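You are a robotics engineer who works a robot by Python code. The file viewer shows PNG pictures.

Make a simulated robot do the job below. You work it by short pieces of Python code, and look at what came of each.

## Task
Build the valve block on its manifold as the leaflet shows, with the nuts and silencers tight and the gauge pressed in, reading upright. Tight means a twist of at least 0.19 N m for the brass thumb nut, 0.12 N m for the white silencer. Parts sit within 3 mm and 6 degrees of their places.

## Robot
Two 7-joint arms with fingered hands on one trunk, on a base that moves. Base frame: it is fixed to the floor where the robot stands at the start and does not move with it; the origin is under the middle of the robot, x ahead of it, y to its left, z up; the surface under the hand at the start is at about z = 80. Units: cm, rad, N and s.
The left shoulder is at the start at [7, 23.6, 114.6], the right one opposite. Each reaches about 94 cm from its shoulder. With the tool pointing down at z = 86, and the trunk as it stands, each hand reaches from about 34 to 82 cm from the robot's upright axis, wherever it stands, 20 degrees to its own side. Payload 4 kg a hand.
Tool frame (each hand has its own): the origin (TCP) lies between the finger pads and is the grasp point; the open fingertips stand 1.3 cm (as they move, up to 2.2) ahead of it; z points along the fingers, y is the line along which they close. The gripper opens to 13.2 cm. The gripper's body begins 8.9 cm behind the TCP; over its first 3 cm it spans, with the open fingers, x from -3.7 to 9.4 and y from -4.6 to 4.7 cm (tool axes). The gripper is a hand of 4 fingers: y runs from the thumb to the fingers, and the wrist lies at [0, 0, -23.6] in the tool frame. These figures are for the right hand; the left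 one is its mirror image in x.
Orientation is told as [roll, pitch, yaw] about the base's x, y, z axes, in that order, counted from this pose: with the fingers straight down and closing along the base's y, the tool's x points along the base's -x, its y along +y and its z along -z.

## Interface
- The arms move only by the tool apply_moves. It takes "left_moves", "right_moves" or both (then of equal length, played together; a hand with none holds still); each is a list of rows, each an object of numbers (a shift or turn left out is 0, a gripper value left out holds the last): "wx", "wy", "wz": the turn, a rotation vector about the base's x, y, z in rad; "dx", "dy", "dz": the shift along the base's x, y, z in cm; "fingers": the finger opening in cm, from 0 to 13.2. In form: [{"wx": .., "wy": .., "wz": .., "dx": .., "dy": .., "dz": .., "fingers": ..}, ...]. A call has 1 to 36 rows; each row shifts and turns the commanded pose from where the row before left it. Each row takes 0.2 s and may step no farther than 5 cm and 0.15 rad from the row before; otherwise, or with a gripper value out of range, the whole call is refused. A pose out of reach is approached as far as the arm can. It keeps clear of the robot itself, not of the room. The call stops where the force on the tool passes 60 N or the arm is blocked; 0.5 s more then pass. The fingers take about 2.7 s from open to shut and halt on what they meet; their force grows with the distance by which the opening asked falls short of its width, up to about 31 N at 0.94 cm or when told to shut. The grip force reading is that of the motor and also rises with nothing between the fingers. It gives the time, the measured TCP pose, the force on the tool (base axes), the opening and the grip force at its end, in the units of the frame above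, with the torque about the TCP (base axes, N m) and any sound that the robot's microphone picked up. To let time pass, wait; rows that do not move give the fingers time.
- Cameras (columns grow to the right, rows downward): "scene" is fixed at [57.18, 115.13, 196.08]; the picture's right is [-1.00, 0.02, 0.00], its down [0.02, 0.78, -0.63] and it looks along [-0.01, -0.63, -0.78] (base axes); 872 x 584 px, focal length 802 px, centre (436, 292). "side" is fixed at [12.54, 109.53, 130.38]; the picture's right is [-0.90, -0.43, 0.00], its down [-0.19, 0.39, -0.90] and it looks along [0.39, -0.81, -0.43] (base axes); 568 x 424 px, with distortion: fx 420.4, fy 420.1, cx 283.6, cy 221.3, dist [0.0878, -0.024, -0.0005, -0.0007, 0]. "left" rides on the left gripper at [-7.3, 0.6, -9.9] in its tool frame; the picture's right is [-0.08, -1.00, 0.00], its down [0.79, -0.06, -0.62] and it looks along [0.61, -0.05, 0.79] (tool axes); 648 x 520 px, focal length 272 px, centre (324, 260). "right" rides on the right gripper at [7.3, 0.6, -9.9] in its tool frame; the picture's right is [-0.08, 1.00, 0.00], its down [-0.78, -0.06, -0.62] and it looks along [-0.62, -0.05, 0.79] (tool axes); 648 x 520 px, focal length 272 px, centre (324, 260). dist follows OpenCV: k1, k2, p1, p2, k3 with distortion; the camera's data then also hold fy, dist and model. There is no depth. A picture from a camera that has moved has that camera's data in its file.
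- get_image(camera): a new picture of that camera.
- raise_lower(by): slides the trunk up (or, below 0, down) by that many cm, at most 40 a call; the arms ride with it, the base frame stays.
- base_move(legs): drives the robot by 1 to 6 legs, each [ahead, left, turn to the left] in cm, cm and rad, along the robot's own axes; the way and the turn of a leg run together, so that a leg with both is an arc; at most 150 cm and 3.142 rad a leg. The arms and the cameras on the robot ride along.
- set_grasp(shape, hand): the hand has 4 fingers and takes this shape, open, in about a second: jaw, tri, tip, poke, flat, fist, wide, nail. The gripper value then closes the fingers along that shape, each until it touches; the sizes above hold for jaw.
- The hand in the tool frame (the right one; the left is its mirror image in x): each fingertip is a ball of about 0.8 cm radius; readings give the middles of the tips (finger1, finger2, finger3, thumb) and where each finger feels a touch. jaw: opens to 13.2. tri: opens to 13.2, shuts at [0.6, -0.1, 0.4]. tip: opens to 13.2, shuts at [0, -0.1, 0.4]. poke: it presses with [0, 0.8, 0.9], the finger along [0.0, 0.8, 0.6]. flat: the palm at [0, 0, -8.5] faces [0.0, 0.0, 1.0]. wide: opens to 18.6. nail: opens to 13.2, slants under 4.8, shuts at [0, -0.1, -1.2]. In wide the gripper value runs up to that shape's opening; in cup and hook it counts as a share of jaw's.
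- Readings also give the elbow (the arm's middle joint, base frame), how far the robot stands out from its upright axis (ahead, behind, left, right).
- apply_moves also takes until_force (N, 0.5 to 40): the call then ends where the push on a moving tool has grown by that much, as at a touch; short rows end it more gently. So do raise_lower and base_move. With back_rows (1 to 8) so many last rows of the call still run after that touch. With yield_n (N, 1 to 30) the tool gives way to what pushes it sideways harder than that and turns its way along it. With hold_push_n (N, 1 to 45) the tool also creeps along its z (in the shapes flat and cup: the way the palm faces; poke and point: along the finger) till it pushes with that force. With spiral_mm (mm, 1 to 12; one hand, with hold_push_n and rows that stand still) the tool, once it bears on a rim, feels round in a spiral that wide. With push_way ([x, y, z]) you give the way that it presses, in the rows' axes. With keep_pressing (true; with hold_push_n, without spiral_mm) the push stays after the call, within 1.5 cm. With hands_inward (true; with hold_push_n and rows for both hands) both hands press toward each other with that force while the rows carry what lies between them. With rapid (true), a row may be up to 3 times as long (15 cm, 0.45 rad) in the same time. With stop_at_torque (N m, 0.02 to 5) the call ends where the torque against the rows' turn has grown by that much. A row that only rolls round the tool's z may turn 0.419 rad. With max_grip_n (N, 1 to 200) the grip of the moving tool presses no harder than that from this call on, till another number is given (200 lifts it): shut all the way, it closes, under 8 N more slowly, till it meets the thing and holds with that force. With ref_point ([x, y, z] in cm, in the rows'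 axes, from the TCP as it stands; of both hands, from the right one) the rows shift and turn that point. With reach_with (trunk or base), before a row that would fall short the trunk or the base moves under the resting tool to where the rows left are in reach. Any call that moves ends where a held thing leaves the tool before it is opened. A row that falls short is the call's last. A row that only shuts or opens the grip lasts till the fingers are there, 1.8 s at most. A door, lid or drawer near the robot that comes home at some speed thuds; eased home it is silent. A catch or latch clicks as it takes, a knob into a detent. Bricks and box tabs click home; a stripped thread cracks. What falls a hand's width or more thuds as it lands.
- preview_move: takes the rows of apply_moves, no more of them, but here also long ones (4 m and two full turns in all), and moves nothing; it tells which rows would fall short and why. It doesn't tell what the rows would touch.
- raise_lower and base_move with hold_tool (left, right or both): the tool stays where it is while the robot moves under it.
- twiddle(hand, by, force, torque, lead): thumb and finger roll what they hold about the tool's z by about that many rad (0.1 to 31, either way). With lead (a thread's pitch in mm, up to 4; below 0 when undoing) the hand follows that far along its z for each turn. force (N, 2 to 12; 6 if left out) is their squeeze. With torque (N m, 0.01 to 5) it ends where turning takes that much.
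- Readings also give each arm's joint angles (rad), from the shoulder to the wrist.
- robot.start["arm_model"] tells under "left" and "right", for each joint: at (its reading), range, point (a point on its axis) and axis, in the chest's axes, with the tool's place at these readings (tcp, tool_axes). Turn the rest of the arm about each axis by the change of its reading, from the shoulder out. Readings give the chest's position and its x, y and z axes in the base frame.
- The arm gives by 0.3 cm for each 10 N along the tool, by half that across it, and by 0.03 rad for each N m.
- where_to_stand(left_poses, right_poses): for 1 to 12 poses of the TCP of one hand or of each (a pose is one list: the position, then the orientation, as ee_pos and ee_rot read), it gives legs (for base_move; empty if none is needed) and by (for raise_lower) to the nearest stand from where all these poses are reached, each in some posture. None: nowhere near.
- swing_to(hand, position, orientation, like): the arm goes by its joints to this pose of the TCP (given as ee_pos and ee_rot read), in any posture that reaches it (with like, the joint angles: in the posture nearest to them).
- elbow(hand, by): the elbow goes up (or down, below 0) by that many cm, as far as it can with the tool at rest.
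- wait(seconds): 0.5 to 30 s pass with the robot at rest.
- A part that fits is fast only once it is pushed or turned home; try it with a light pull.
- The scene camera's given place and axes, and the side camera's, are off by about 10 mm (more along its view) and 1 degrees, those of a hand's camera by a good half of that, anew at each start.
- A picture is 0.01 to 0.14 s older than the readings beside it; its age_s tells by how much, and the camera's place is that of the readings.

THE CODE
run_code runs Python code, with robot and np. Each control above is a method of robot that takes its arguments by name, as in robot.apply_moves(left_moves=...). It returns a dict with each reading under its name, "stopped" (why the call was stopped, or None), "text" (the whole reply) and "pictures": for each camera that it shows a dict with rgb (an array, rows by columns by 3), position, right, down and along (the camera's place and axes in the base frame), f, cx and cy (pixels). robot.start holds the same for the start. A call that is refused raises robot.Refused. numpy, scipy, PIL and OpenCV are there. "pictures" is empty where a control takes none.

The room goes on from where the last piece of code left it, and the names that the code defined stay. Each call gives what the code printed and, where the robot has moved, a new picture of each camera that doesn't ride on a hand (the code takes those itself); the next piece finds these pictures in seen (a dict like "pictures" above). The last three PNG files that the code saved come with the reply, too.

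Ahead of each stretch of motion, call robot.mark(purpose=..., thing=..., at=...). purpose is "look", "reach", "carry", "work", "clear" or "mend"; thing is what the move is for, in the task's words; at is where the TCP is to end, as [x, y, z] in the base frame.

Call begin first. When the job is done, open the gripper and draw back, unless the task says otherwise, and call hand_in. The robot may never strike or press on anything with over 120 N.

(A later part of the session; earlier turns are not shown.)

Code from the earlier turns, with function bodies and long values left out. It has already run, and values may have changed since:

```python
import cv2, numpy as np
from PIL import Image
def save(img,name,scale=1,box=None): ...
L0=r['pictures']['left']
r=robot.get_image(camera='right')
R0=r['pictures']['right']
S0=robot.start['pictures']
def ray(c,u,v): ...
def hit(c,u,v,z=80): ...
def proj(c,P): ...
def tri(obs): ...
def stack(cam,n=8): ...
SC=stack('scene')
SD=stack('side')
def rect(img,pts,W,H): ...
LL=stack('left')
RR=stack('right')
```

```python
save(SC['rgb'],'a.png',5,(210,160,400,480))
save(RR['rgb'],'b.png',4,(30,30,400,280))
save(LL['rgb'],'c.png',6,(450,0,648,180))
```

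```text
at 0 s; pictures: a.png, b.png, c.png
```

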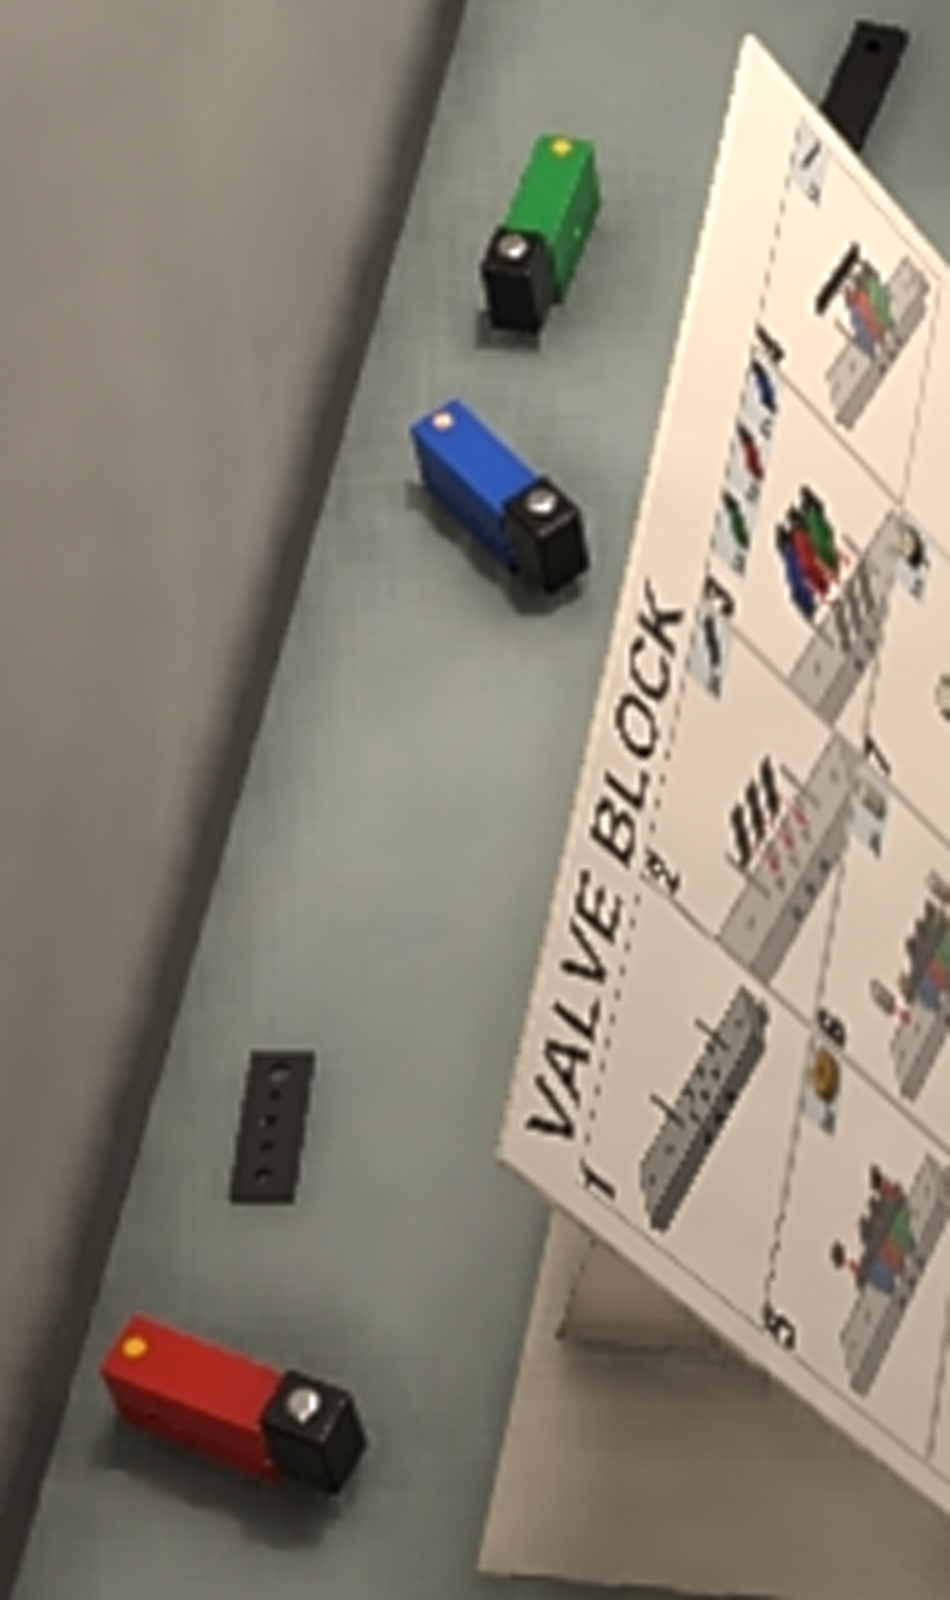

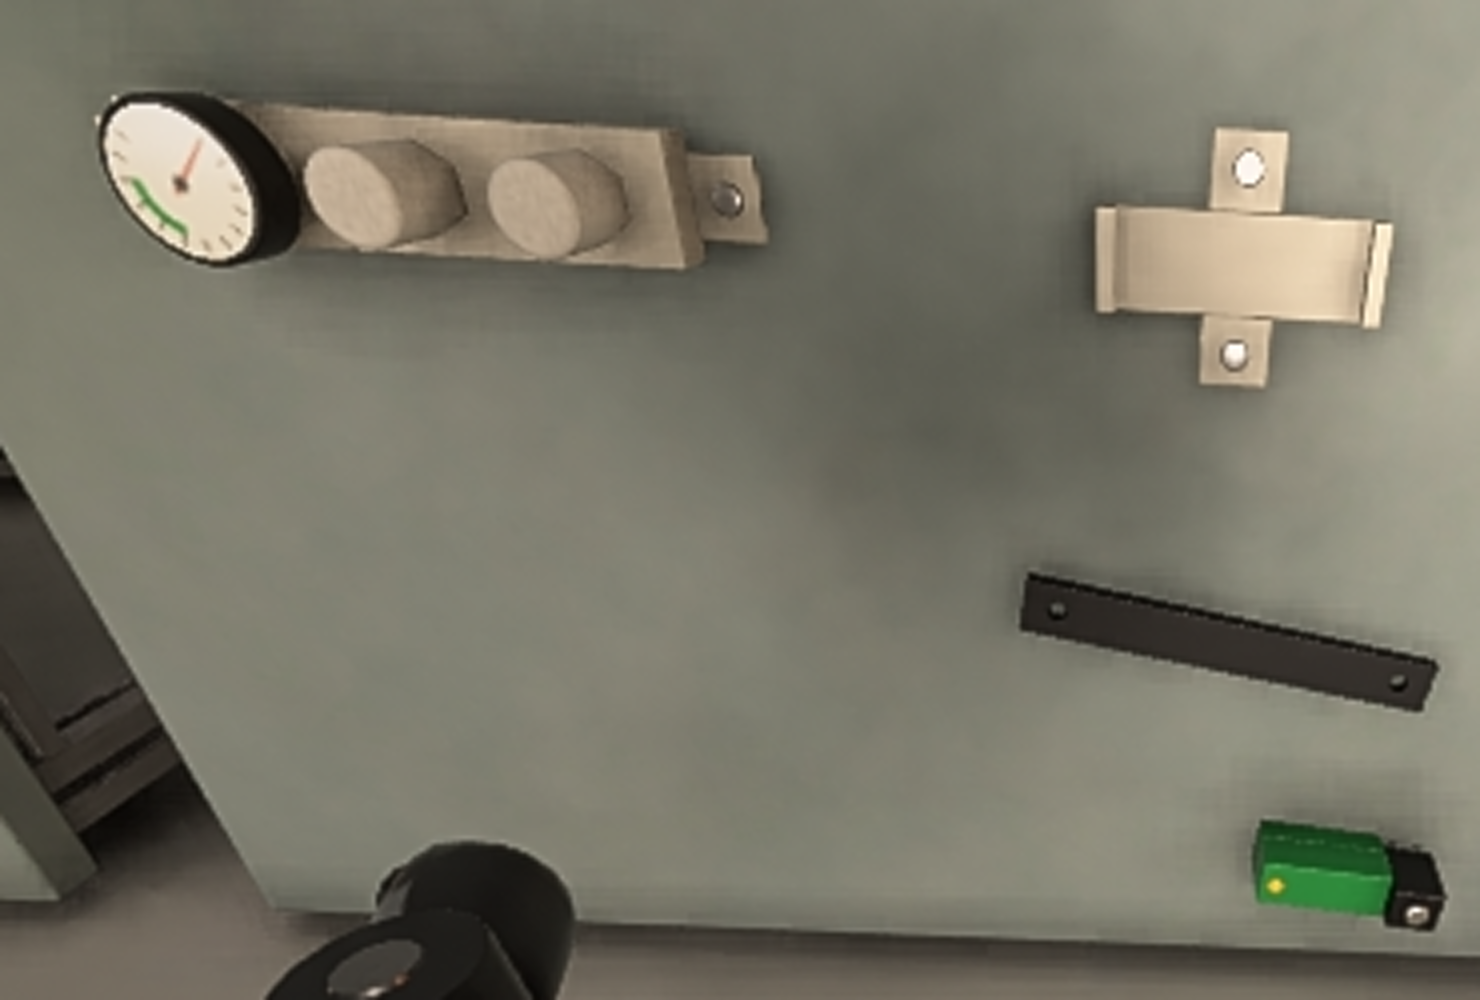

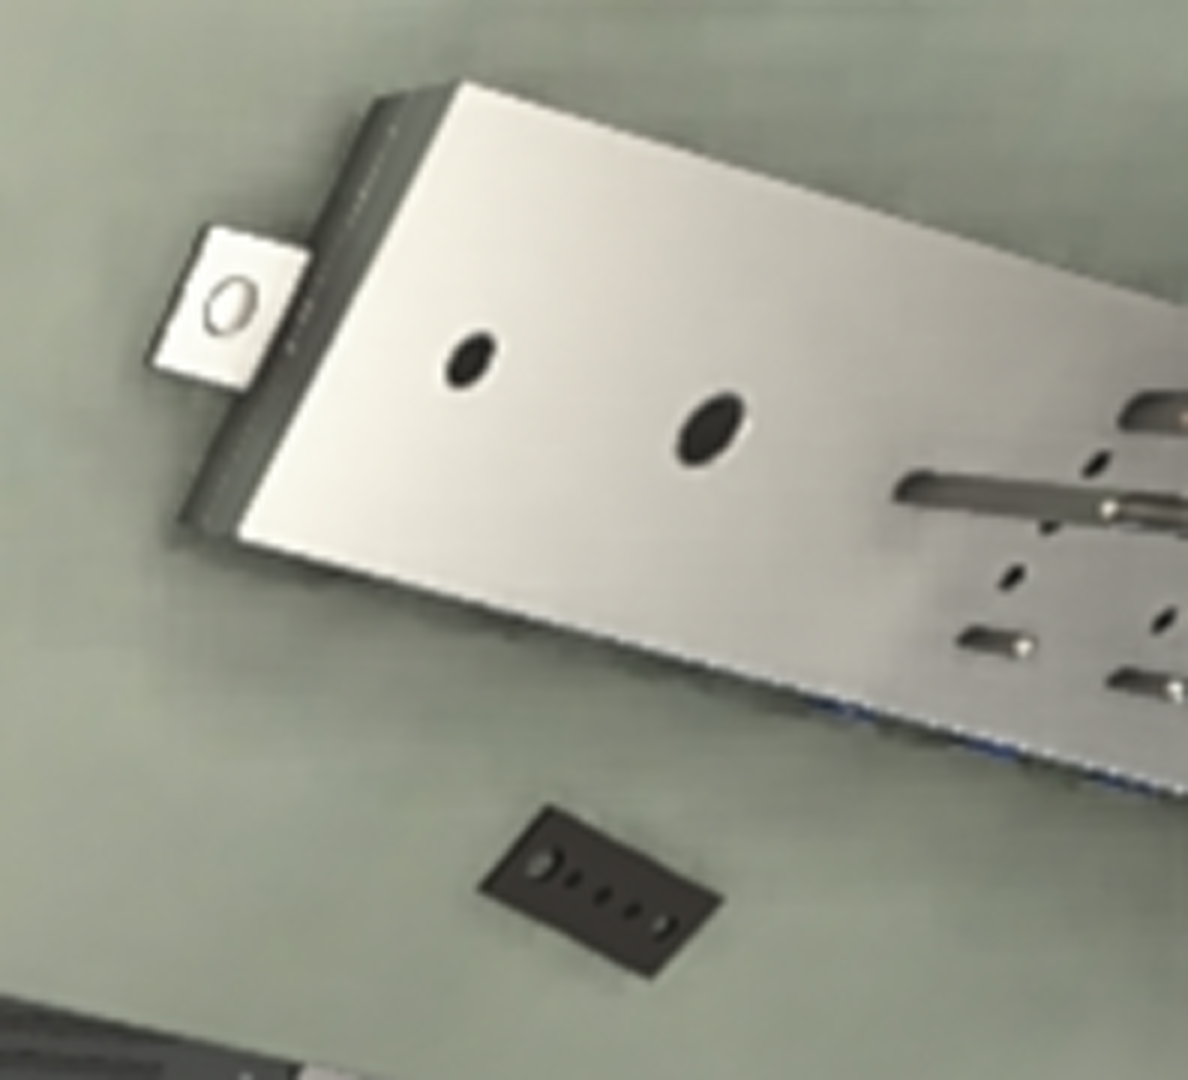

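```python
np.set_printoptions(precision=2,suppress=True,linewidth=160)
def z2(x,y,x0,y0,s): return (x0+(x+.5)/s-.5,y0+(y+.5)/s-.5)
A=lambda x,y:z2(x,y,400,60,6); B=lambda x,y:z2(x,y,420,320,5); C=lambda x,y:z2(x,y,260,150,8)
D=lambda x,y:z2(x,y,210,160,5); E=lambda x,y:z2(x,y,30,30,4); F=lambda x,y:z2(x,y,450,0,6); G=lambda x,y:z2(x,y,0,0,2)
OBS={
'man_screw':{'SC':A(693,1345),'SD':C(532,797),'LL':F(231,306)},
'gaugehole':{'SC':A(705,1196),'SD':C(595,679),'LL':F(471,360)},
'silhole1':{'SC':A(711,1066),'SD':C(671,613),'LL':F(711,429)},
'silhole2':{'SC':A(733,552),'SD':C(943,380)},
'stud1base':{'SC':A(717,958),'SD':C(731,561),'LL':F(912,488)},
'stud2base':{'SC':A(732,644),'SD':C(897,418)},
'stud1top':{'SC':A(731,815),'SD':C(744,377)},
'stud2top':{'SC':A(747,498),'SD':C(917,253)},
'mancorner_far':{'SC':A(583,1256),'SD':C(452,690),'LL':F(464,80)},
'mancorner_near':{'SC':A(820,1276),'SD':C(664,743),'LL':F(237,537)},
'g1c':{'SC':A(971,995),'SD':C(993,681),'LL':F(601,893)},
'rack_screw':{'SC':A(314,485),'SD':C(632,324),'RR':E(727,200)},
'cr_screw_near':{'SC':A(324,826),'SD':C(481,472),'RR':E(1249,168)},
'cr_screw_far':{'SC':A(160,816),'SD':C(345,442),'RR':E(1235,354)},
'gaugec':{'SC':A(349,134),'SD':C(778,133),'RR':E(180,184)},
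'sil1top':{'SC':A(326,293),'SD':C(676,172),'RR':E(535,208)},
'sil2top':{'SC':A(338,203),'SD':C(729,143),'RR':E(352,198)},
'barhole1':{'SC':D(872,45),'RR':E(1057,608)},
'green_y':{'SC':D(561,147),'RR':E(1276,886)},
'green_s':{'SC':D(513,247),'RR':E(1417,914)},
'blue_y':{'SC':D(442,420),'RR':G(852,525)},
'blue_s':{'SC':D(543,501),'RR':G(919,491)},
'ch_screw1':{'SC':B(605,119),'LL':G(753,148)},
'ch_screw2':{'SC':B(592,706),'LL':G(390,52)},
'nutB':{'SC':B(690,856),'LL':G(298,92),'SD':(254.5,363.5)},
'nutA':{'SC':B(289,715),'SD':z2(695,1022,70,120,5)},
'g2c':{'SC':B(295,452),'SD':z2(859,903,70,120,5)},
'red_y':{'SC':D(134,1347),'SD':z2(33,667,70,120,5)},
'red_s':{'SC':D(305,1404),'SD':z2(78,708,70,120,5)},
'leaf_tl':{'SC':(310,390.5),'SD':(79.5,171.5)},
'leaf_tr':{'SC':(359.5,166.5),'SD':(236,126.5)},
'leaf_br':{'SC':(450.5,273.5),'SD':(286,236.5),'RR':G(996,143)},
'leaf_bl':{'SC':(427,484),'SD':(161.5,326.5)},
}
CAMS={'SC':SC,'SD':SD,'LL':LL,'RR':RR}
for k,o in OBS.items():
    P,res=tri([(CAMS[c],*uv) for c,uv in o.items()]); print(k,P,res)
print('g3',hit(SC,*D(272,1127),80.2))
for nm,uv in {'tab_nl':(596,552),'tab_fl':(204,515),'tab_nr':(585,67),'tab_fr':(334,53),'leafback_l':(306,474)}.items(): print(nm,hit(SC,*uv,80))
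```

```text
man_screw [41.34 24.93 81.79] [array([-3.7, 12.9]), array([ 2.8, -4.9]), array([8.6, 4.2])]
gaugehole [40.86 20.77 83.82] [array([-4.2, 12.9]), array([ 3.1, -4.4]), array([10.1,  4.2])]
silhole1 [40.23 15.11 83.54] [array([-4.4, 12.5]), array([ 3.2, -3.6]), array([11.2,  3.8])]
silhole2 [ 37.51 -11.83  82.2 ] [array([-6.4,  6.4]), array([ 5.3, -3.3])]
stud1base [39.66 10.14 83.28] [array([-4.8, 12. ]), array([ 3.6, -3.2]), array([11.8,  3.2])]
stud2base [37.98 -6.88 82.42] [array([-6.5,  6.5]), array([ 5.4, -3.4])]
stud1top [39.8   8.16 89.2 ] [array([-6.3,  6.5]), array([ 5.4, -3.5])]
stud2top [37.97 -7.14 88.79] [array([-6.5,  6.3]), array([ 5.3, -3.4])]
mancorner_far [44.7  23.09 83.77] [array([-3.9, 13.3]), array([ 2.9, -4.8]), array([10.5,  4.6])]
mancorner_near [37.65 24.09 83.98] [array([-3.9, 12.8]), array([ 2.8, -4.6]), array([9. , 4.5])]
g1c [30.93  9.24 80.33] [array([-4.1, 12. ]), array([ 3.6, -3.1]), array([10.1,  2.7])]
rack_screw [ 51.56 -14.98  81.61] [array([-4. , 10.7]), array([ 3.3, -4.8]), array([-5.1, -0.6])]
cr_screw_near [51.8   1.77 81.63] [array([-4.1, 10. ]), array([ 3. , -5.3]), array([-3.8, -2.6])]
cr_screw_far [57.24  1.18 81.58] [array([-4. , 10.2]), array([ 3.8, -5.2]), array([-2.9, -0.4])]
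gaugec [ 49.93 -29.39  85.6 ] [array([-4.4, 11.4]), array([ 3.8, -4.3]), array([-8.2,  1. ])]
sil1top [ 51.14 -18.53  87.09] [array([-4.3, 11.5]), array([ 3.7, -4.9]), array([-6.7,  0.3])]
sil2top [ 50.54 -23.81  86.8 ] [array([-4.3, 11.6]), array([ 3.6, -4.6]), array([-8. ,  0.4])]
barhole1 [64.54 -5.35 85.53] [array([1.2, 0.7]), array([-0.4,  2. ])]
green_y [76.34  2.07 87.16] [array([1.5, 1.3]), array([-0.8,  2.1])]
green_s [77.78  7.83 87.62] [array([1.2, 1. ]), array([-0.6,  1.7])]
blue_y [80.07 15.36 86.39] [array([0.8, 0.7]), array([-0.4,  1. ])]
blue_s [76.11 19.9  87.12] [array([0. , 0.1]), array([-0.,  0.])]
ch_screw1 [38.51 40.09 88.57] [array([-1.3, -0.1]), array([-0.8,  2.2])]
ch_screw2 [40.76 59.29 85.07] [array([-2.6, -0.3]), array([0. , 4.6])]
nutB [38.38 65.19 82.77] [array([-3.8, 12.4]), array([6. , 6.9]), array([ 3.8, -9.9])]
nutA [50.19 59.49 81.7 ] [array([-4.8, 10.5]), array([ 7.8, -6.6])]
g2c [49.5  49.32 80.34] [array([-5.3,  9.6]), array([ 7. , -5.7])]
red_y [87.43 54.67 84.77] [array([-5. , 11.7]), array([ 8. , -5.6])]
red_s [81.75 57.19 85.53] [array([-5. , 11.9]), array([ 8.3, -5.9])]
leaf_tl [ 72.68  61.45 107.37] [array([-5.2, 10.3]), array([ 7.8, -4.8])]
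leaf_tr [ 68.19  18.87 106.91] [array([-5.8,  7.2]), array([ 4.9, -3.5])]
leaf_br [53.23 21.37 81.36] [array([-5.1, 10.7]), array([ 4.2, -6.4]), array([-2.5, -3. ])]
leaf_bl [58.02 62.74 81.01] [array([-4.6, 11.8]), array([ 8.7, -7.3])]
g3 [84.58 41.76 80.2 ]
tab_nl [32.6 71.7 80. ]
tab_fl [91.17 64.6  80.  ]
tab_nr [ 17.72 -46.    80.  ]
tab_fr [ 78.05 -53.07  80.  ]
leafback_l [76.24 58.21 80.  ]
at 0 s; pictures: none, as the robot has not moved
```

```python
from scipy.spatial.transform import Rotation as Rot
R00=np.diag([-1.,1,-1])
def Rof(rpy): return Rot.from_euler('xyz',rpy).as_matrix()@R00
def rpy_of(R): return Rot.from_matrix(R@R00.T).as_euler('xyz')
st=robot.start
def pose(rd,h): return np.array(rd[h+'_ee_pos'],float),Rof(rd[h+'_ee_rot'])
def sphere_outline(c,P,r,n=48):
    d=P-np.array(c['position']);L=np.linalg.norm(d);d=d/L
    a=np.cross(d,[0.3,0.5,0.8]);a/=np.linalg.norm(a);b=np.cross(d,a)
    t=np.linspace(0,2*np.pi,n)
    cen=P-d*r*r/L; rr=r*np.sqrt(1-r*r/L/L)
    return proj(c,cen+rr*(np.outer(np.cos(t),a)+np.outer(np.sin(t),b)))
def view(c,name,box=None,s=2,lines=(),pts=(),gamma=1.0,grid=0):
    img=c['rgb']
    if box is None: box=(0,0,img.shape[1],img.shape[0])
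    x0,y0,x1,y1=[int(v) for v in box]
    x0=max(x0,0);y0=max(y0,0)
    a=img[y0:y1,x0:x1]
    if gamma!=1: a=(255*(a/255.)**gamma).astype(np.uint8)
    a=cv2.resize(a,None,fx=s,fy=s,interpolation=cv2.INTER_CUBIC)
    f=lambda p:np.round(((np.asarray(p)-[x0,y0]+.5)*s-.5)*16).astype(np.int32)
    for l in lines: cv2.polylines(a,[f(l)],False,(255,0,255),1,cv2.LINE_AA,4)
    for p in pts: cv2.circle(a,tuple(int(v) for v in f(p)),32,(255,0,0),-1,cv2.LINE_AA,4)
    if name: Image.fromarray(a).save(name)
    return a
def tips(rd,h):
    p,R=pose(rd,h); return p+np.array(rd[h+'_fingertips'])@R.T
view(RR,'a.png',(60,130,600,330),3,[sphere_outline(RR,P,0.8) for P in tips(st,'right')],gamma=0.6)
view(LL,'b.png',(40,130,580,330),3,[sphere_outline(LL,P,0.8) for P in tips(st,'left')],gamma=0.6)
allt=np.vstack([tips(st,'left'),tips(st,'right')])
a=view(SC,None,(395,30,475,100),8,[sphere_outline(SC,P,0.8) for P in allt],gamma=.8)
b=view(SC,None,(580,250,660,320),8,[sphere_outline(SC,P,0.8) for P in allt],gamma=.8)
c=view(SD,None,(270,60,350,130),8,[sphere_outline(SD,P,0.8) for P in allt],gamma=.7)
d=view(SD,None,(290,110,370,180),8,[sphere_outline(SD,P,0.8) for P in allt],gamma=.7)
Image.fromarray(np.vstack([np.hstack([a,b]),np.hstack([c,d])])).save('c.png')
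print(st['text'])
print(robot.get_image(camera='right')['text'], robot.get_image(camera='right')['taken'])
print(RR['position'].tolist(), st['right_ee_pos'])
```

```text
t: 0.0
left_ee_pos: [33.04, 45.17, 112.66]
left_ee_rot: [-0.001, 0.002, -0.001]
left_wrist_force: [0.7, -0.5, 0.1]
left_ft_torque: [0.01, -0.02, -0.01]
left_opening: 13.19
left_gripper_force: 0.0
left_shape: jaw
left_fingertips: [[-2.19, 7.4, 0.48], [-0.02, 7.34, 0.53], [2.28, 7.38, 0.48], [-0.02, -7.57, 0.42]]
left_joint angles: [0.272, 2.499, -0.033, 2.039, -1.36, 0.929, -2.719]
left_elbow: [2.65, 44.41, 142.21]
right_ee_pos: [56.85, -0.39, 113.03]
right_ee_rot: [-0.002, 0.002, 0.001]
right_wrist_force: [0.2, -0.7, 0.3]
right_ft_torque: [-0.03, 0.0, -0.04]
right_opening: 13.19
right_gripper_force: 0.1
right_shape: jaw
right_fingertips: [[2.28, 7.46, 0.47], [-0.03, 7.44, 0.51], [-2.24, 7.4, 0.5], [0.01, -7.48, 0.48]]
right_joint angles: [2.424, -0.143, -2.251, 1.037, -1.463, 1.108, 0.923]
right_elbow: [30.97, -16.36, 138.87]
trunk travel left (down, up): [-62.5, 31.5]
robot x, y, heading: [-0.16, -0.31, -0.005]
stands out: [62.3, 28.8, 53.5, 29.9]
chest position: [0.31, 0.24, 114.52]
chest axes: [[1.0, 0.0, -0.0026], [0.0, 1.0, -0.0017], [0.0026, 0.0017, 1.0]]
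taken 
[49.6, 0.28, 122.92] [56.85, -0.39, 113.03]
at 0 s; pictures: a.png, b.png, c.png
```

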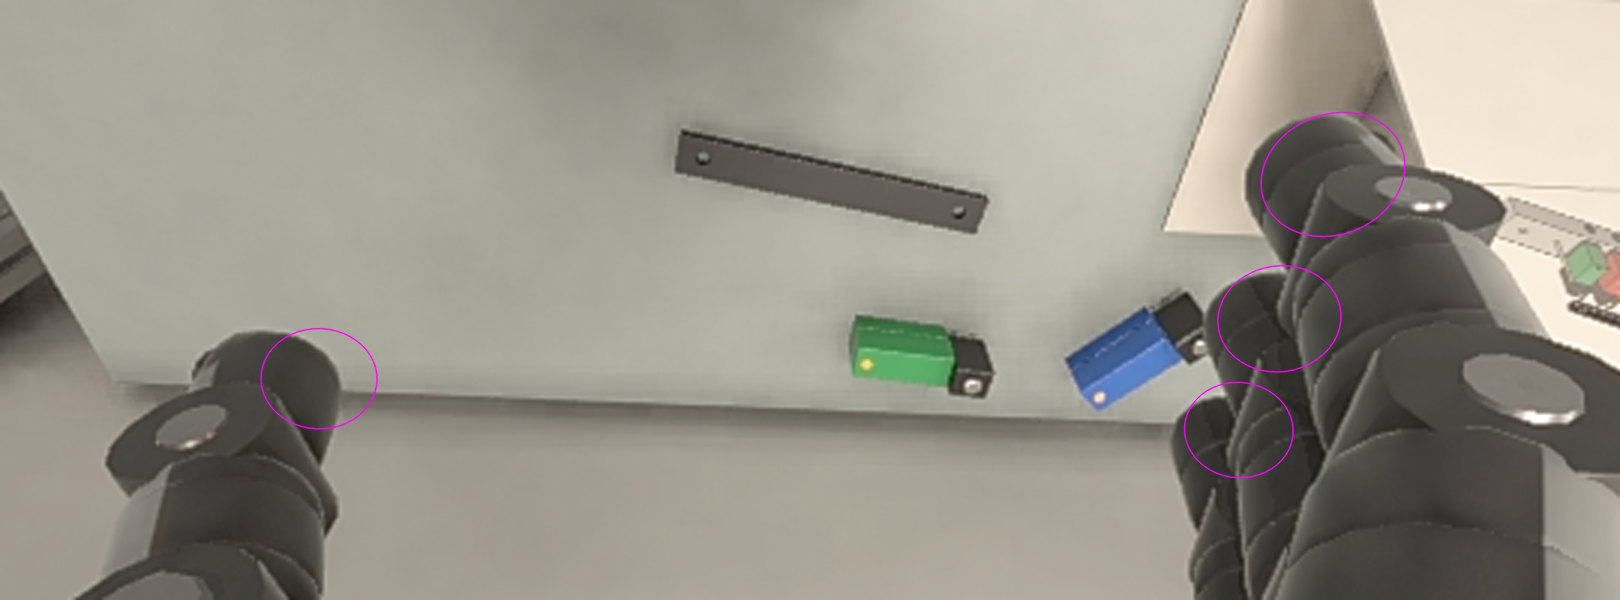

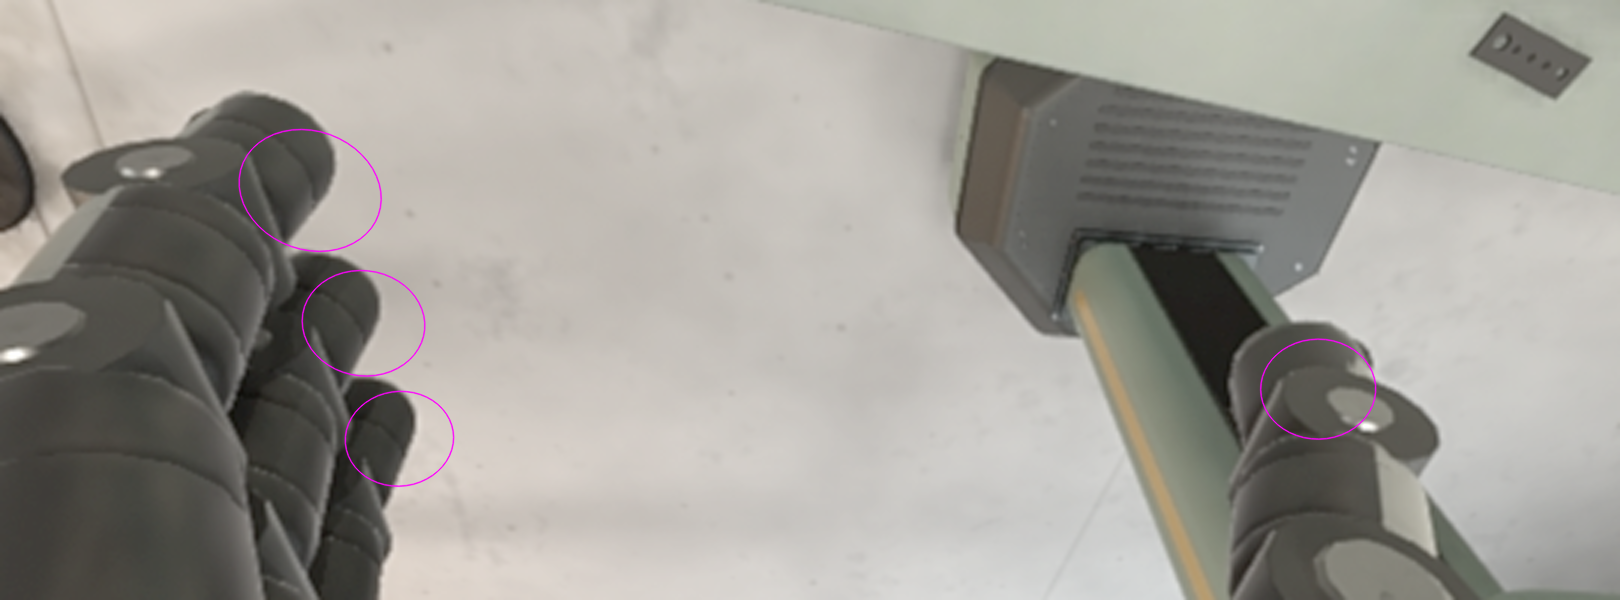

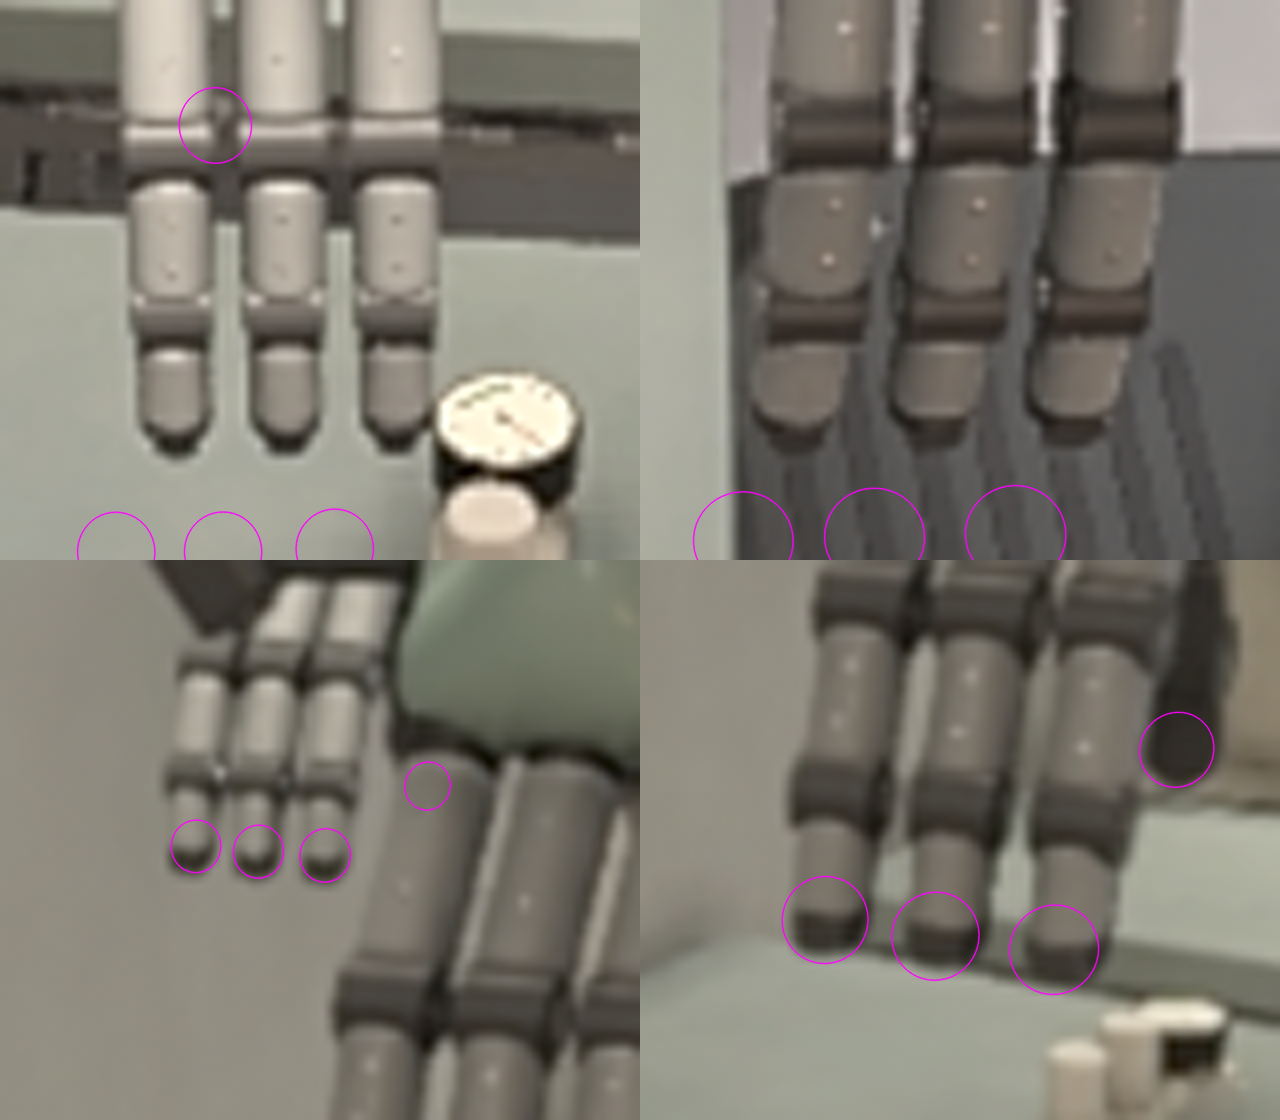

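```python
from scipy.optimize import least_squares
from scipy.ndimage import map_coordinates, gaussian_filter
CORR={g:np.zeros(6) for g in ['scene','side','left','right']}
def cal(c,g=None,x=None):
    g=g or c['g']; x=CORR[g] if x is None else x
    M=np.stack([c['right'],c['down'],c['along']],1)
    U,_,Vt=np.linalg.svd(M); M=U@Vt
    M2=M@Rot.from_rotvec(x[3:]).as_matrix()
    o=dict(c); o['position']=np.array(c['position'])+M@x[:3]; o['right'],o['down'],o['along']=M2.T; return o
SC['g']='scene';SD['g']='side';LL['g']='left';RR['g']='right'
PICS={'SC':SC,'SD':SD,'LL':LL,'RR':RR}
tl,tr=tips(st,'left'),tips(st,'right')
H=lambda x,y:z2(x,y,395,30,8); I=lambda x,y:z2(x-640,y,580,250,8); J=lambda x,y:z2(x,y-560,270,60,8); K=lambda x,y:z2(x-640,y-560,290,110,8)
KNOWN=[('SC',tr[2],H(175,416)),('SC',tr[1],H(286,414)),('SC',tr[0],H(395,412)),
('SC',tl[0],I(801,397)),('SC',tl[1],I(938,393)),('SC',tl[2],I(1076,391)),
('SD',tr[2],J(195,847)),('SD',tr[1],J(258,853)),('SD',tr[0],J(325,858)),
('SD',tl[0],K(829,912)),('SD',tl[1],K(941,925)),('SD',tl[2],K(1065,940)),('SD',tl[3],K(1179,747))]
Ra=lambda x,y:z2(x,y,60,130,3); La=lambda x,y:z2(x,y,40,130,3)
SIL=[]
for i,ps in enumerate([[(1246,185),(1255,152),(1285,125),(1325,114)],[(1204,318),(1215,292),(1245,275)],[(1171,432),(1182,408),(1205,399)],[(340,385),(332,358),(310,340),(275,331)]]):
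    for p in ps: SIL.append(('RR',tr[i],Ra(*p)))
for i,ps in enumerate([[(335,160),(325,130),(295,103),(255,92)],[(380,302),(369,276),(340,257)],[(414,415),(405,393),(380,380)],[(1229,375),(1240,348),(1270,327),(1305,321)]]):
    for p in ps: SIL.append(('LL',tl[i],La(*p)))
ZP={'g1c':('tab',0.25),'g2c':('tab',0.25),'leaf_br':('tab',0.1),'leaf_bl':('tab',0.1),'barhole1':('tab',0.5),
 'ch_screw1':('scr',0),'ch_screw2':('scr',0),'rack_screw':('scr',0),'cr_screw_near':('scr',0),'cr_screw_far':('scr',0),'man_screw':('scr',0),
 'gaugehole':('man',0),'silhole1':('man',0),'silhole2':('man',0),'mancorner_far':('man',0),'mancorner_near':('man',0),
 'green_y':('vy',0),'blue_y':('vy',0),'red_y':('vy',0),'green_s':('vs',0),'blue_s':('vs',0),'red_s':('vs',0),'nutA':('nut',0),'nutB':('nut',0),
 'sil1top':('sil',0),'sil2top':('sil',0),'stud1top':('stud',0),'stud2top':('stud',0),'leaf_tl':('lt',0),'leaf_tr':('lt',0)}
LEV={'tab':80.,'scr':80.5,'man':82.5,'vy':84,'vs':85,'nut':81,'sil':86,'stud':88,'lt':106}
PT={}
RT=0.8
def BA(verbose=True):
    global RT
    gs=list(CORR); pn=[k for k in OBS]; ln=list(LEV)
    for k in pn:
        if k not in PT:
            o=[(cal(PICS[c]),*uv) for c,uv in OBS[k].items()]
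            PT[k]=tri(o)[0] if len(o)>1 else hit(*o[0],LEV[ZP[k][0]]+ZP[k][1])
    x0=np.concatenate([CORR[g] for g in gs]+[PT[k] for k in pn]+[[LEV[k] for k in ln],[RT]])
    def un(x):
        co={g:x[6*i:6*i+6] for i,g in enumerate(gs)}; n=24
        pt={k:x[n+3*i:n+3*i+3] for i,k in enumerate(pn)}; n+=3*len(pn)
        return co,pt,dict(zip(ln,x[n:-1])),x[-1]
    def f(x,det=False):
        co,pt,lv,rt=un(x); cs={k:cal(c,x=co[c['g']]) for k,c in PICS.items()}; r=[]; D_={}
        for g in gs:
            s=1 if g in('scene','side') else .55
            r+=list(co[g][:3]/(np.array([.8,.8,1.3])*s))+list(co[g][3:]/(0.014*s))
        for k in pn:
            for c,uv in OBS[k].items():
                e=proj(cs[c],pt[k])-uv; D_[(k,c)]=e; r+=list(e/(0.5 if PICS[c]['g'] in('scene','side') else 0.7))
            if k in ZP: r.append((pt[k][2]-lv[ZP[k][0]]-ZP[k][1])/0.08)
        for i,(c,P,uv) in enumerate(KNOWN):
            e=proj(cs[c],P)-uv; D_[('kn%d'%i,c)]=e; r+=list(e/0.8)
        for i,(c,P,uv) in enumerate(SIL):
            d=ray(cs[c],*uv); w=P-cs[c]['position']; e=np.linalg.norm(w-d*(w@d))-rt; D_[('sil%d'%i,c)]=np.array([e*20]); r.append(e/0.04)
        r.append((lv['tab']-TABZ[0])/TABZ[1]); r.append((rt-0.8)/0.05)
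        return D_ if det else np.array(r)
    s=least_squares(f,x0,loss='soft_l1',f_scale=2,x_scale='jac')
    co,pt,lv,RT=un(s.x); CORR.update(co);PT.update(pt);LEV.update(lv)
    if verbose:
        print('cost',s.cost,'rt',RT); 
        for g in gs: print(g,co[g][:3],np.degrees(co[g][3:]))
        print({k:round(float(v),2) for k,v in lv.items()})
        print('big',{k:np.round(v,1).tolist() for k,v in f(s.x,True).items() if np.abs(v).max()>1.2})
TABZ=[80,1.0]
BA()
for k in PT: print(k,PT[k])
```

```text
cost 34.27865836409703 rt 0.8776685688091466
scene [-0.98  0.05 -0.96] [-1.23 -0.11 -0.02]
side [-0.52  0.5   0.76] [ 0.4   0.41 -0.17]
left [0.48 0.33 0.35] [ 0.53  0.29 -0.33]
right [ 0.36 -0.21  0.48] [-0.08  0.21 -0.39]
{'tab': 80.17, 'scr': 80.49, 'man': 83.03, 'vy': 83.59, 'vs': 84.42, 'nut': 81.42, 'sil': 86.08, 'stud': 89.49, 'lt': 106.34}
big {('sil9', 'RR'): [-1.3], ('sil15', 'LL'): [1.4], ('sil16', 'LL'): [1.4], ('sil20', 'LL'): [-2.0]}
man_screw [41.78 25.03 80.53]
gaugehole [41.28 21.21 83.04]
silhole1 [40.63 15.86 83.04]
silhole2 [37.88 -7.59 83.03]
stud1base [40.07 11.28 83.12]
stud2base [38.35 -2.87 83.22]
stud1top [40.15 11.25 89.5 ]
stud2top [38.34 -3.14 89.47]
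mancorner_far [45.14 23.5  83.  ]
mancorner_near [38.05 24.42 83.05]
g1c [31.47 10.65 80.4 ]
rack_screw [ 52.03 -14.25  80.49]
cr_screw_near [52.29  2.57 80.48]
cr_screw_far [57.7   1.97 80.46]
gaugec [ 50.34 -28.29  84.85]
sil1top [ 51.56 -17.75  86.09]
sil2top [ 50.97 -22.76  86.06]
barhole1 [66.31 -5.55 80.69]
green_y [78.36  2.85 83.61]
green_s [79.7   9.   84.43]
blue_y [81.87 16.93 83.57]
blue_s [77.73 21.64 84.41]
ch_screw1 [38.33 38.23 80.48]
ch_screw2 [41.05 60.37 80.48]
nutB [38.7  65.8  81.44]
nutA [50.64 60.91 81.41]
g2c [49.86 51.1  80.39]
red_y [88.38 55.35 83.59]
red_s [82.63 57.92 84.42]
leaf_tl [ 73.47  62.1  106.34]
leaf_tr [ 68.5   20.5  106.33]
leaf_br [53.62 22.32 80.31]
leaf_bl [58.6  63.83 80.28]
at 0 s; pictures: none, as the robot has not moved
```

```python
sc=cal(SC);sd=cal(SD);ll=cal(LL);rr=cal(RR)
zt=LEV['tab'];zm=LEV['man']
for nm,uv in {'tab_nl':(596,552),'tab_fl':(204,515),'tab_nr':(585,67),'tab_fr':(334,53),'leafback_l':(306,474)}.items(): print(nm,hit(sc,*uv,zt))
print('leafback_r',hit(rr,*G(896,413),zt))
print('ports')
for p in [(694,714),(724,716),(755,718),(689,795),(720,797),(750,798),(685,879),(747,882)]: print(hit(sc,*A(*p),zm))
print('pin base')
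for p in [(669,712),(665,793),(659,875),(787,719),(785,800),(782,883)]: print(hit(sc,*A(*p),zm))
print('pin top')
for p,q in [((671,683),(811,402)),((666,765),(769,441)),((660,850),(722,484)),((790,692),(920,430)),((788,773),(877,462)),((785,855),(833,502))]: print(tri([(sc,*A(*p)),(sd,*C(*q))]))
print('g1',[hit(sc,*A(*p),zt+.25) for p in [(957,924),(1019,932),(987,1066),(923,1055),(982,949),(962,1039)]])
print('g1L',[hit(ll,*F(*p),zt+.25) for p in [(724,900),(652,979),(477,888),(549,803),(664,924),(543,864)]])
print('g2',[hit(sc,*B(*p),zt+.25) for p in [(293,369),(352,387),(300,535),(238,516),(313,399),(276,503)]])
print('g3',[hit(sc,*D(*p),zt+.25) for p in [(252,1051),(315,1052),(294,1203),(230,1202),(279,1076),(263,1176)]])
print('bar',[hit(rr,*E(*p),zt+.5) for p in [(1029,578),(1438,668),(1422,711),(1020,628),(1057,608),(1398,682)]])
zv=83.55
print('red',[hit(sc,*D(*p),zv) for p in [(138,1315),(101,1364),(262,1425),(286,1371)]],[hit(sc,*D(*p),84.3) for p in [(288,1369),(262,1413),(325,1440),(350,1392)]])
print('blue',[hit(sc,*D(*p),zv) for p in [(455,399),(411,427),(503,507),(541,478)]],[hit(sc,*D(*p),84.3) for p in [(546,476),(503,500),(538,532),(580,507)]])
print('green',[hit(sc,*D(*p),zv) for p in [(541,135),(592,139),(552,238),(503,228)]],[hit(sc,*D(*p),84.3) for p in [(496,227),(543,233),(530,270),(482,263)]])
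def ortho(c,cen,ang,w,h,z,ppc=40,gamma=1):
    # picture up = direction ang (from +x), right = ang-90deg
    up=np.array([np.cos(ang),np.sin(ang),0]);rt=np.array([np.sin(ang),-np.cos(ang),0])
    W,Hh=int(w*ppc),int(h*ppc)
    X,Y=np.meshgrid((np.arange(W)-W/2+.5)/ppc,(Hh/2-.5-np.arange(Hh))/ppc)
    P=np.array([cen[0],cen[1],z])+X[...,None]*rt+Y[...,None]*up
    uv=proj(c,P).astype(np.float32)
    a=cv2.remap(c['rgb'],uv[...,0],uv[...,1],cv2.INTER_CUBIC)
    if gamma!=1: a=(255*(a/255.)**gamma).astype(np.uint8)
    return a
Image.fromarray(ortho(sc,(58,10),0,140,90,zt,10)).save('a.png')
save(SC['rgb'],'b.png',2,(436,0,872,584))
save(SD['rgb'],'c.png',3,(250,100,568,424))
```

```text
tab_nl [33.95 74.92 80.17]
tab_fl [92.32 67.95 80.17]
tab_nr [ 20.11 -39.01  80.17]
tab_fr [ 78.97 -45.77  80.17]
leafback_l [77.42 61.64 80.17]
leafback_r [72.52 20.09 80.17]
ports
[39.87  0.24 83.03]
[38.88  0.36 83.03]
[37.85  0.48 83.03]
[40.34  4.   83.03]
[39.33  4.12 83.03]
[38.35  4.19 83.03]
[40.78  7.79 83.03]
[38.79  7.97 83.03]
pin base
[40.7   0.13 83.03]
[41.13  3.89 83.03]
[41.61  7.59 83.03]
[36.79  0.55 83.03]
[37.21  4.31 83.03]
[37.66  8.04 83.03]
pin top
(array([40.74,  0.3 , 84.55]), [array([ 0.1, -0.1]), array([-0.1,  0. ])])
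(array([41.17,  3.88, 84.34]), [array([ 0.1, -0.1]), array([-0.1,  0. ])])
(array([41.66,  7.48, 84.06]), [array([-0.1,  0.1]), array([ 0.1, -0. ])])
(array([36.78,  0.55, 84.3 ]), [array([ 0.1, -0.1]), array([-0.1,  0.1])])
(array([37.24,  4.53, 84.54]), [array([ 0.1, -0.1]), array([-0.1,  0.1])])
(array([37.7 ,  8.14, 84.43]), [array([-0.,  0.]), array([ 0., -0.])])
g1 [array([31.6 ,  7.56, 80.42]), array([29.6 ,  7.96, 80.42]), array([31.35, 13.78, 80.42]), array([33.36, 13.26, 80.42]), array([30.91,  8.69, 80.42]), array([32.02, 12.61, 80.42])]
g1L [array([31.57,  7.49, 80.42]), array([29.57,  8.09, 80.42]), array([31.32, 13.77, 80.42]), array([33.34, 13.11, 80.42]), array([30.9 ,  8.63, 80.42]), array([32.  , 12.46, 80.42])]
g2 [array([49.79, 47.96, 80.42]), array([47.87, 48.69, 80.42]), array([49.9 , 54.14, 80.42]), array([51.87, 53.4 , 80.42]), array([49.19, 49.12, 80.42]), array([50.61, 52.96, 80.42])]
g3 [array([86.66, 42.5 , 80.42]), array([84.52, 42.59, 80.42]), array([84.61, 48.45, 80.42]), array([86.74, 48.37, 80.42]), array([85.64, 43.51, 80.42]), array([85.75, 47.4 , 80.42])]
bar [array([64.95, -6.4 , 80.67]), array([69.84,  9.86, 80.67]), array([71.76,  9.34, 80.67]), array([66.96, -7.08, 80.67]), array([66.23, -5.47, 80.67]), array([70.35,  8.25, 80.67])]
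red [array([88.42, 54.21, 83.55]), array([89.36, 55.91, 83.55]), array([84.07, 58.14, 83.55]), array([83.52, 56.29, 83.55])] [array([83.3 , 56.61, 84.3 ]), array([83.95, 58.11, 84.3 ]), array([81.91, 59.07, 84.3 ]), array([81.29, 57.45, 84.3 ])]
blue [array([81.48, 15.9 , 83.55]), array([83.01, 17.25, 83.55]), array([79.3 , 21.21, 83.55]), array([78.  , 19.85, 83.55])] [array([77.69, 20.39, 84.3 ]), array([79.18, 21.5 , 84.3 ]), array([77.8 , 23.04, 84.3 ]), array([76.35, 21.9 , 84.3 ])]
green [array([79.19,  2.08, 83.55]), array([77.16,  2.35, 83.55]), array([78.39,  7.69, 83.55]), array([80.33,  7.12, 83.55])] [array([80.45,  7.78, 84.3 ]), array([78.62,  8.14, 84.3 ]), array([78.99, 10.07, 84.3 ]), array([80.85,  9.66, 84.3 ])]
at 0 s; pictures: a.png, b.png, c.png
```

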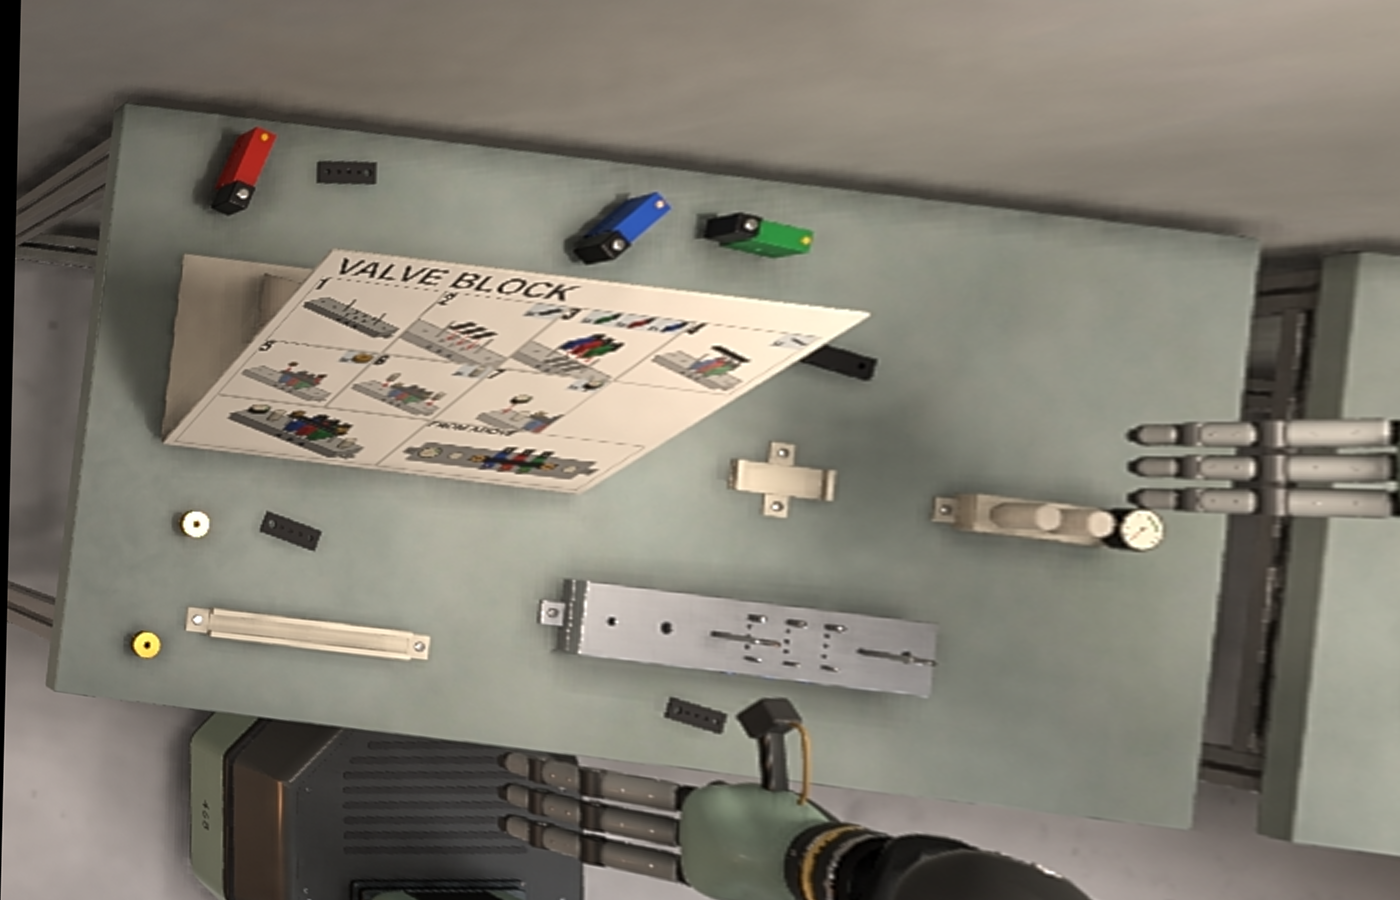

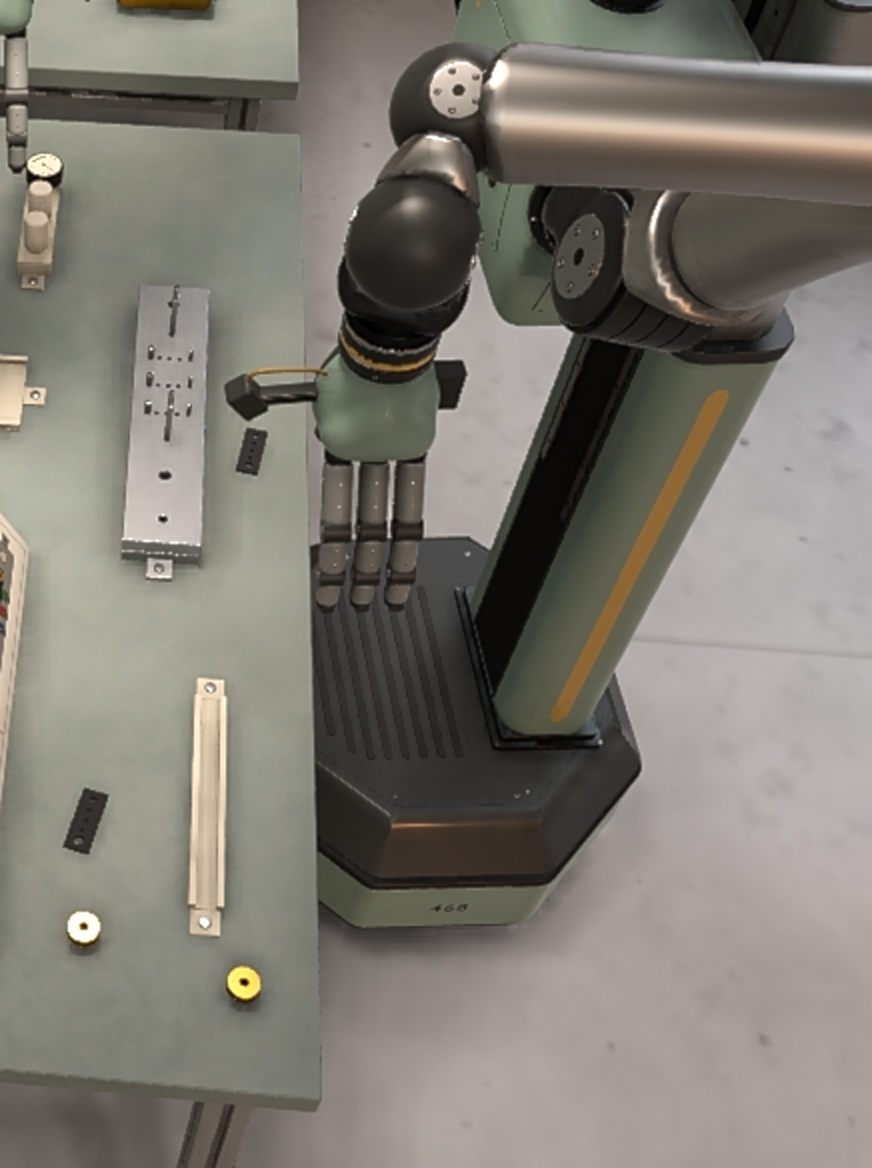

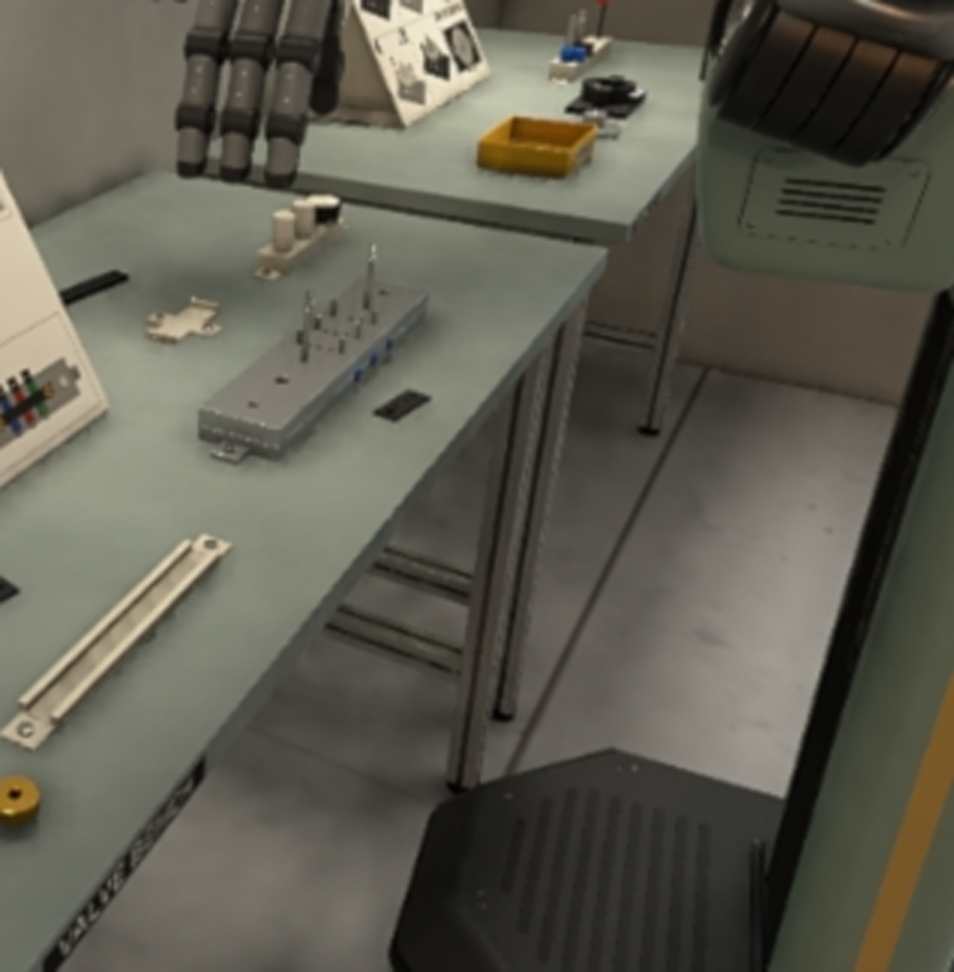

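```python
view(SC,'a.png',(180,480,400,584),6,gamma=.55)
view(SD,'b.png',(0,0,568,424),2.5,gamma=.7)
view(SC,'c.png',(310,0,620,90),5,gamma=.55)
```

```text
at 0 s; pictures: a.png, b.png, c.png
```

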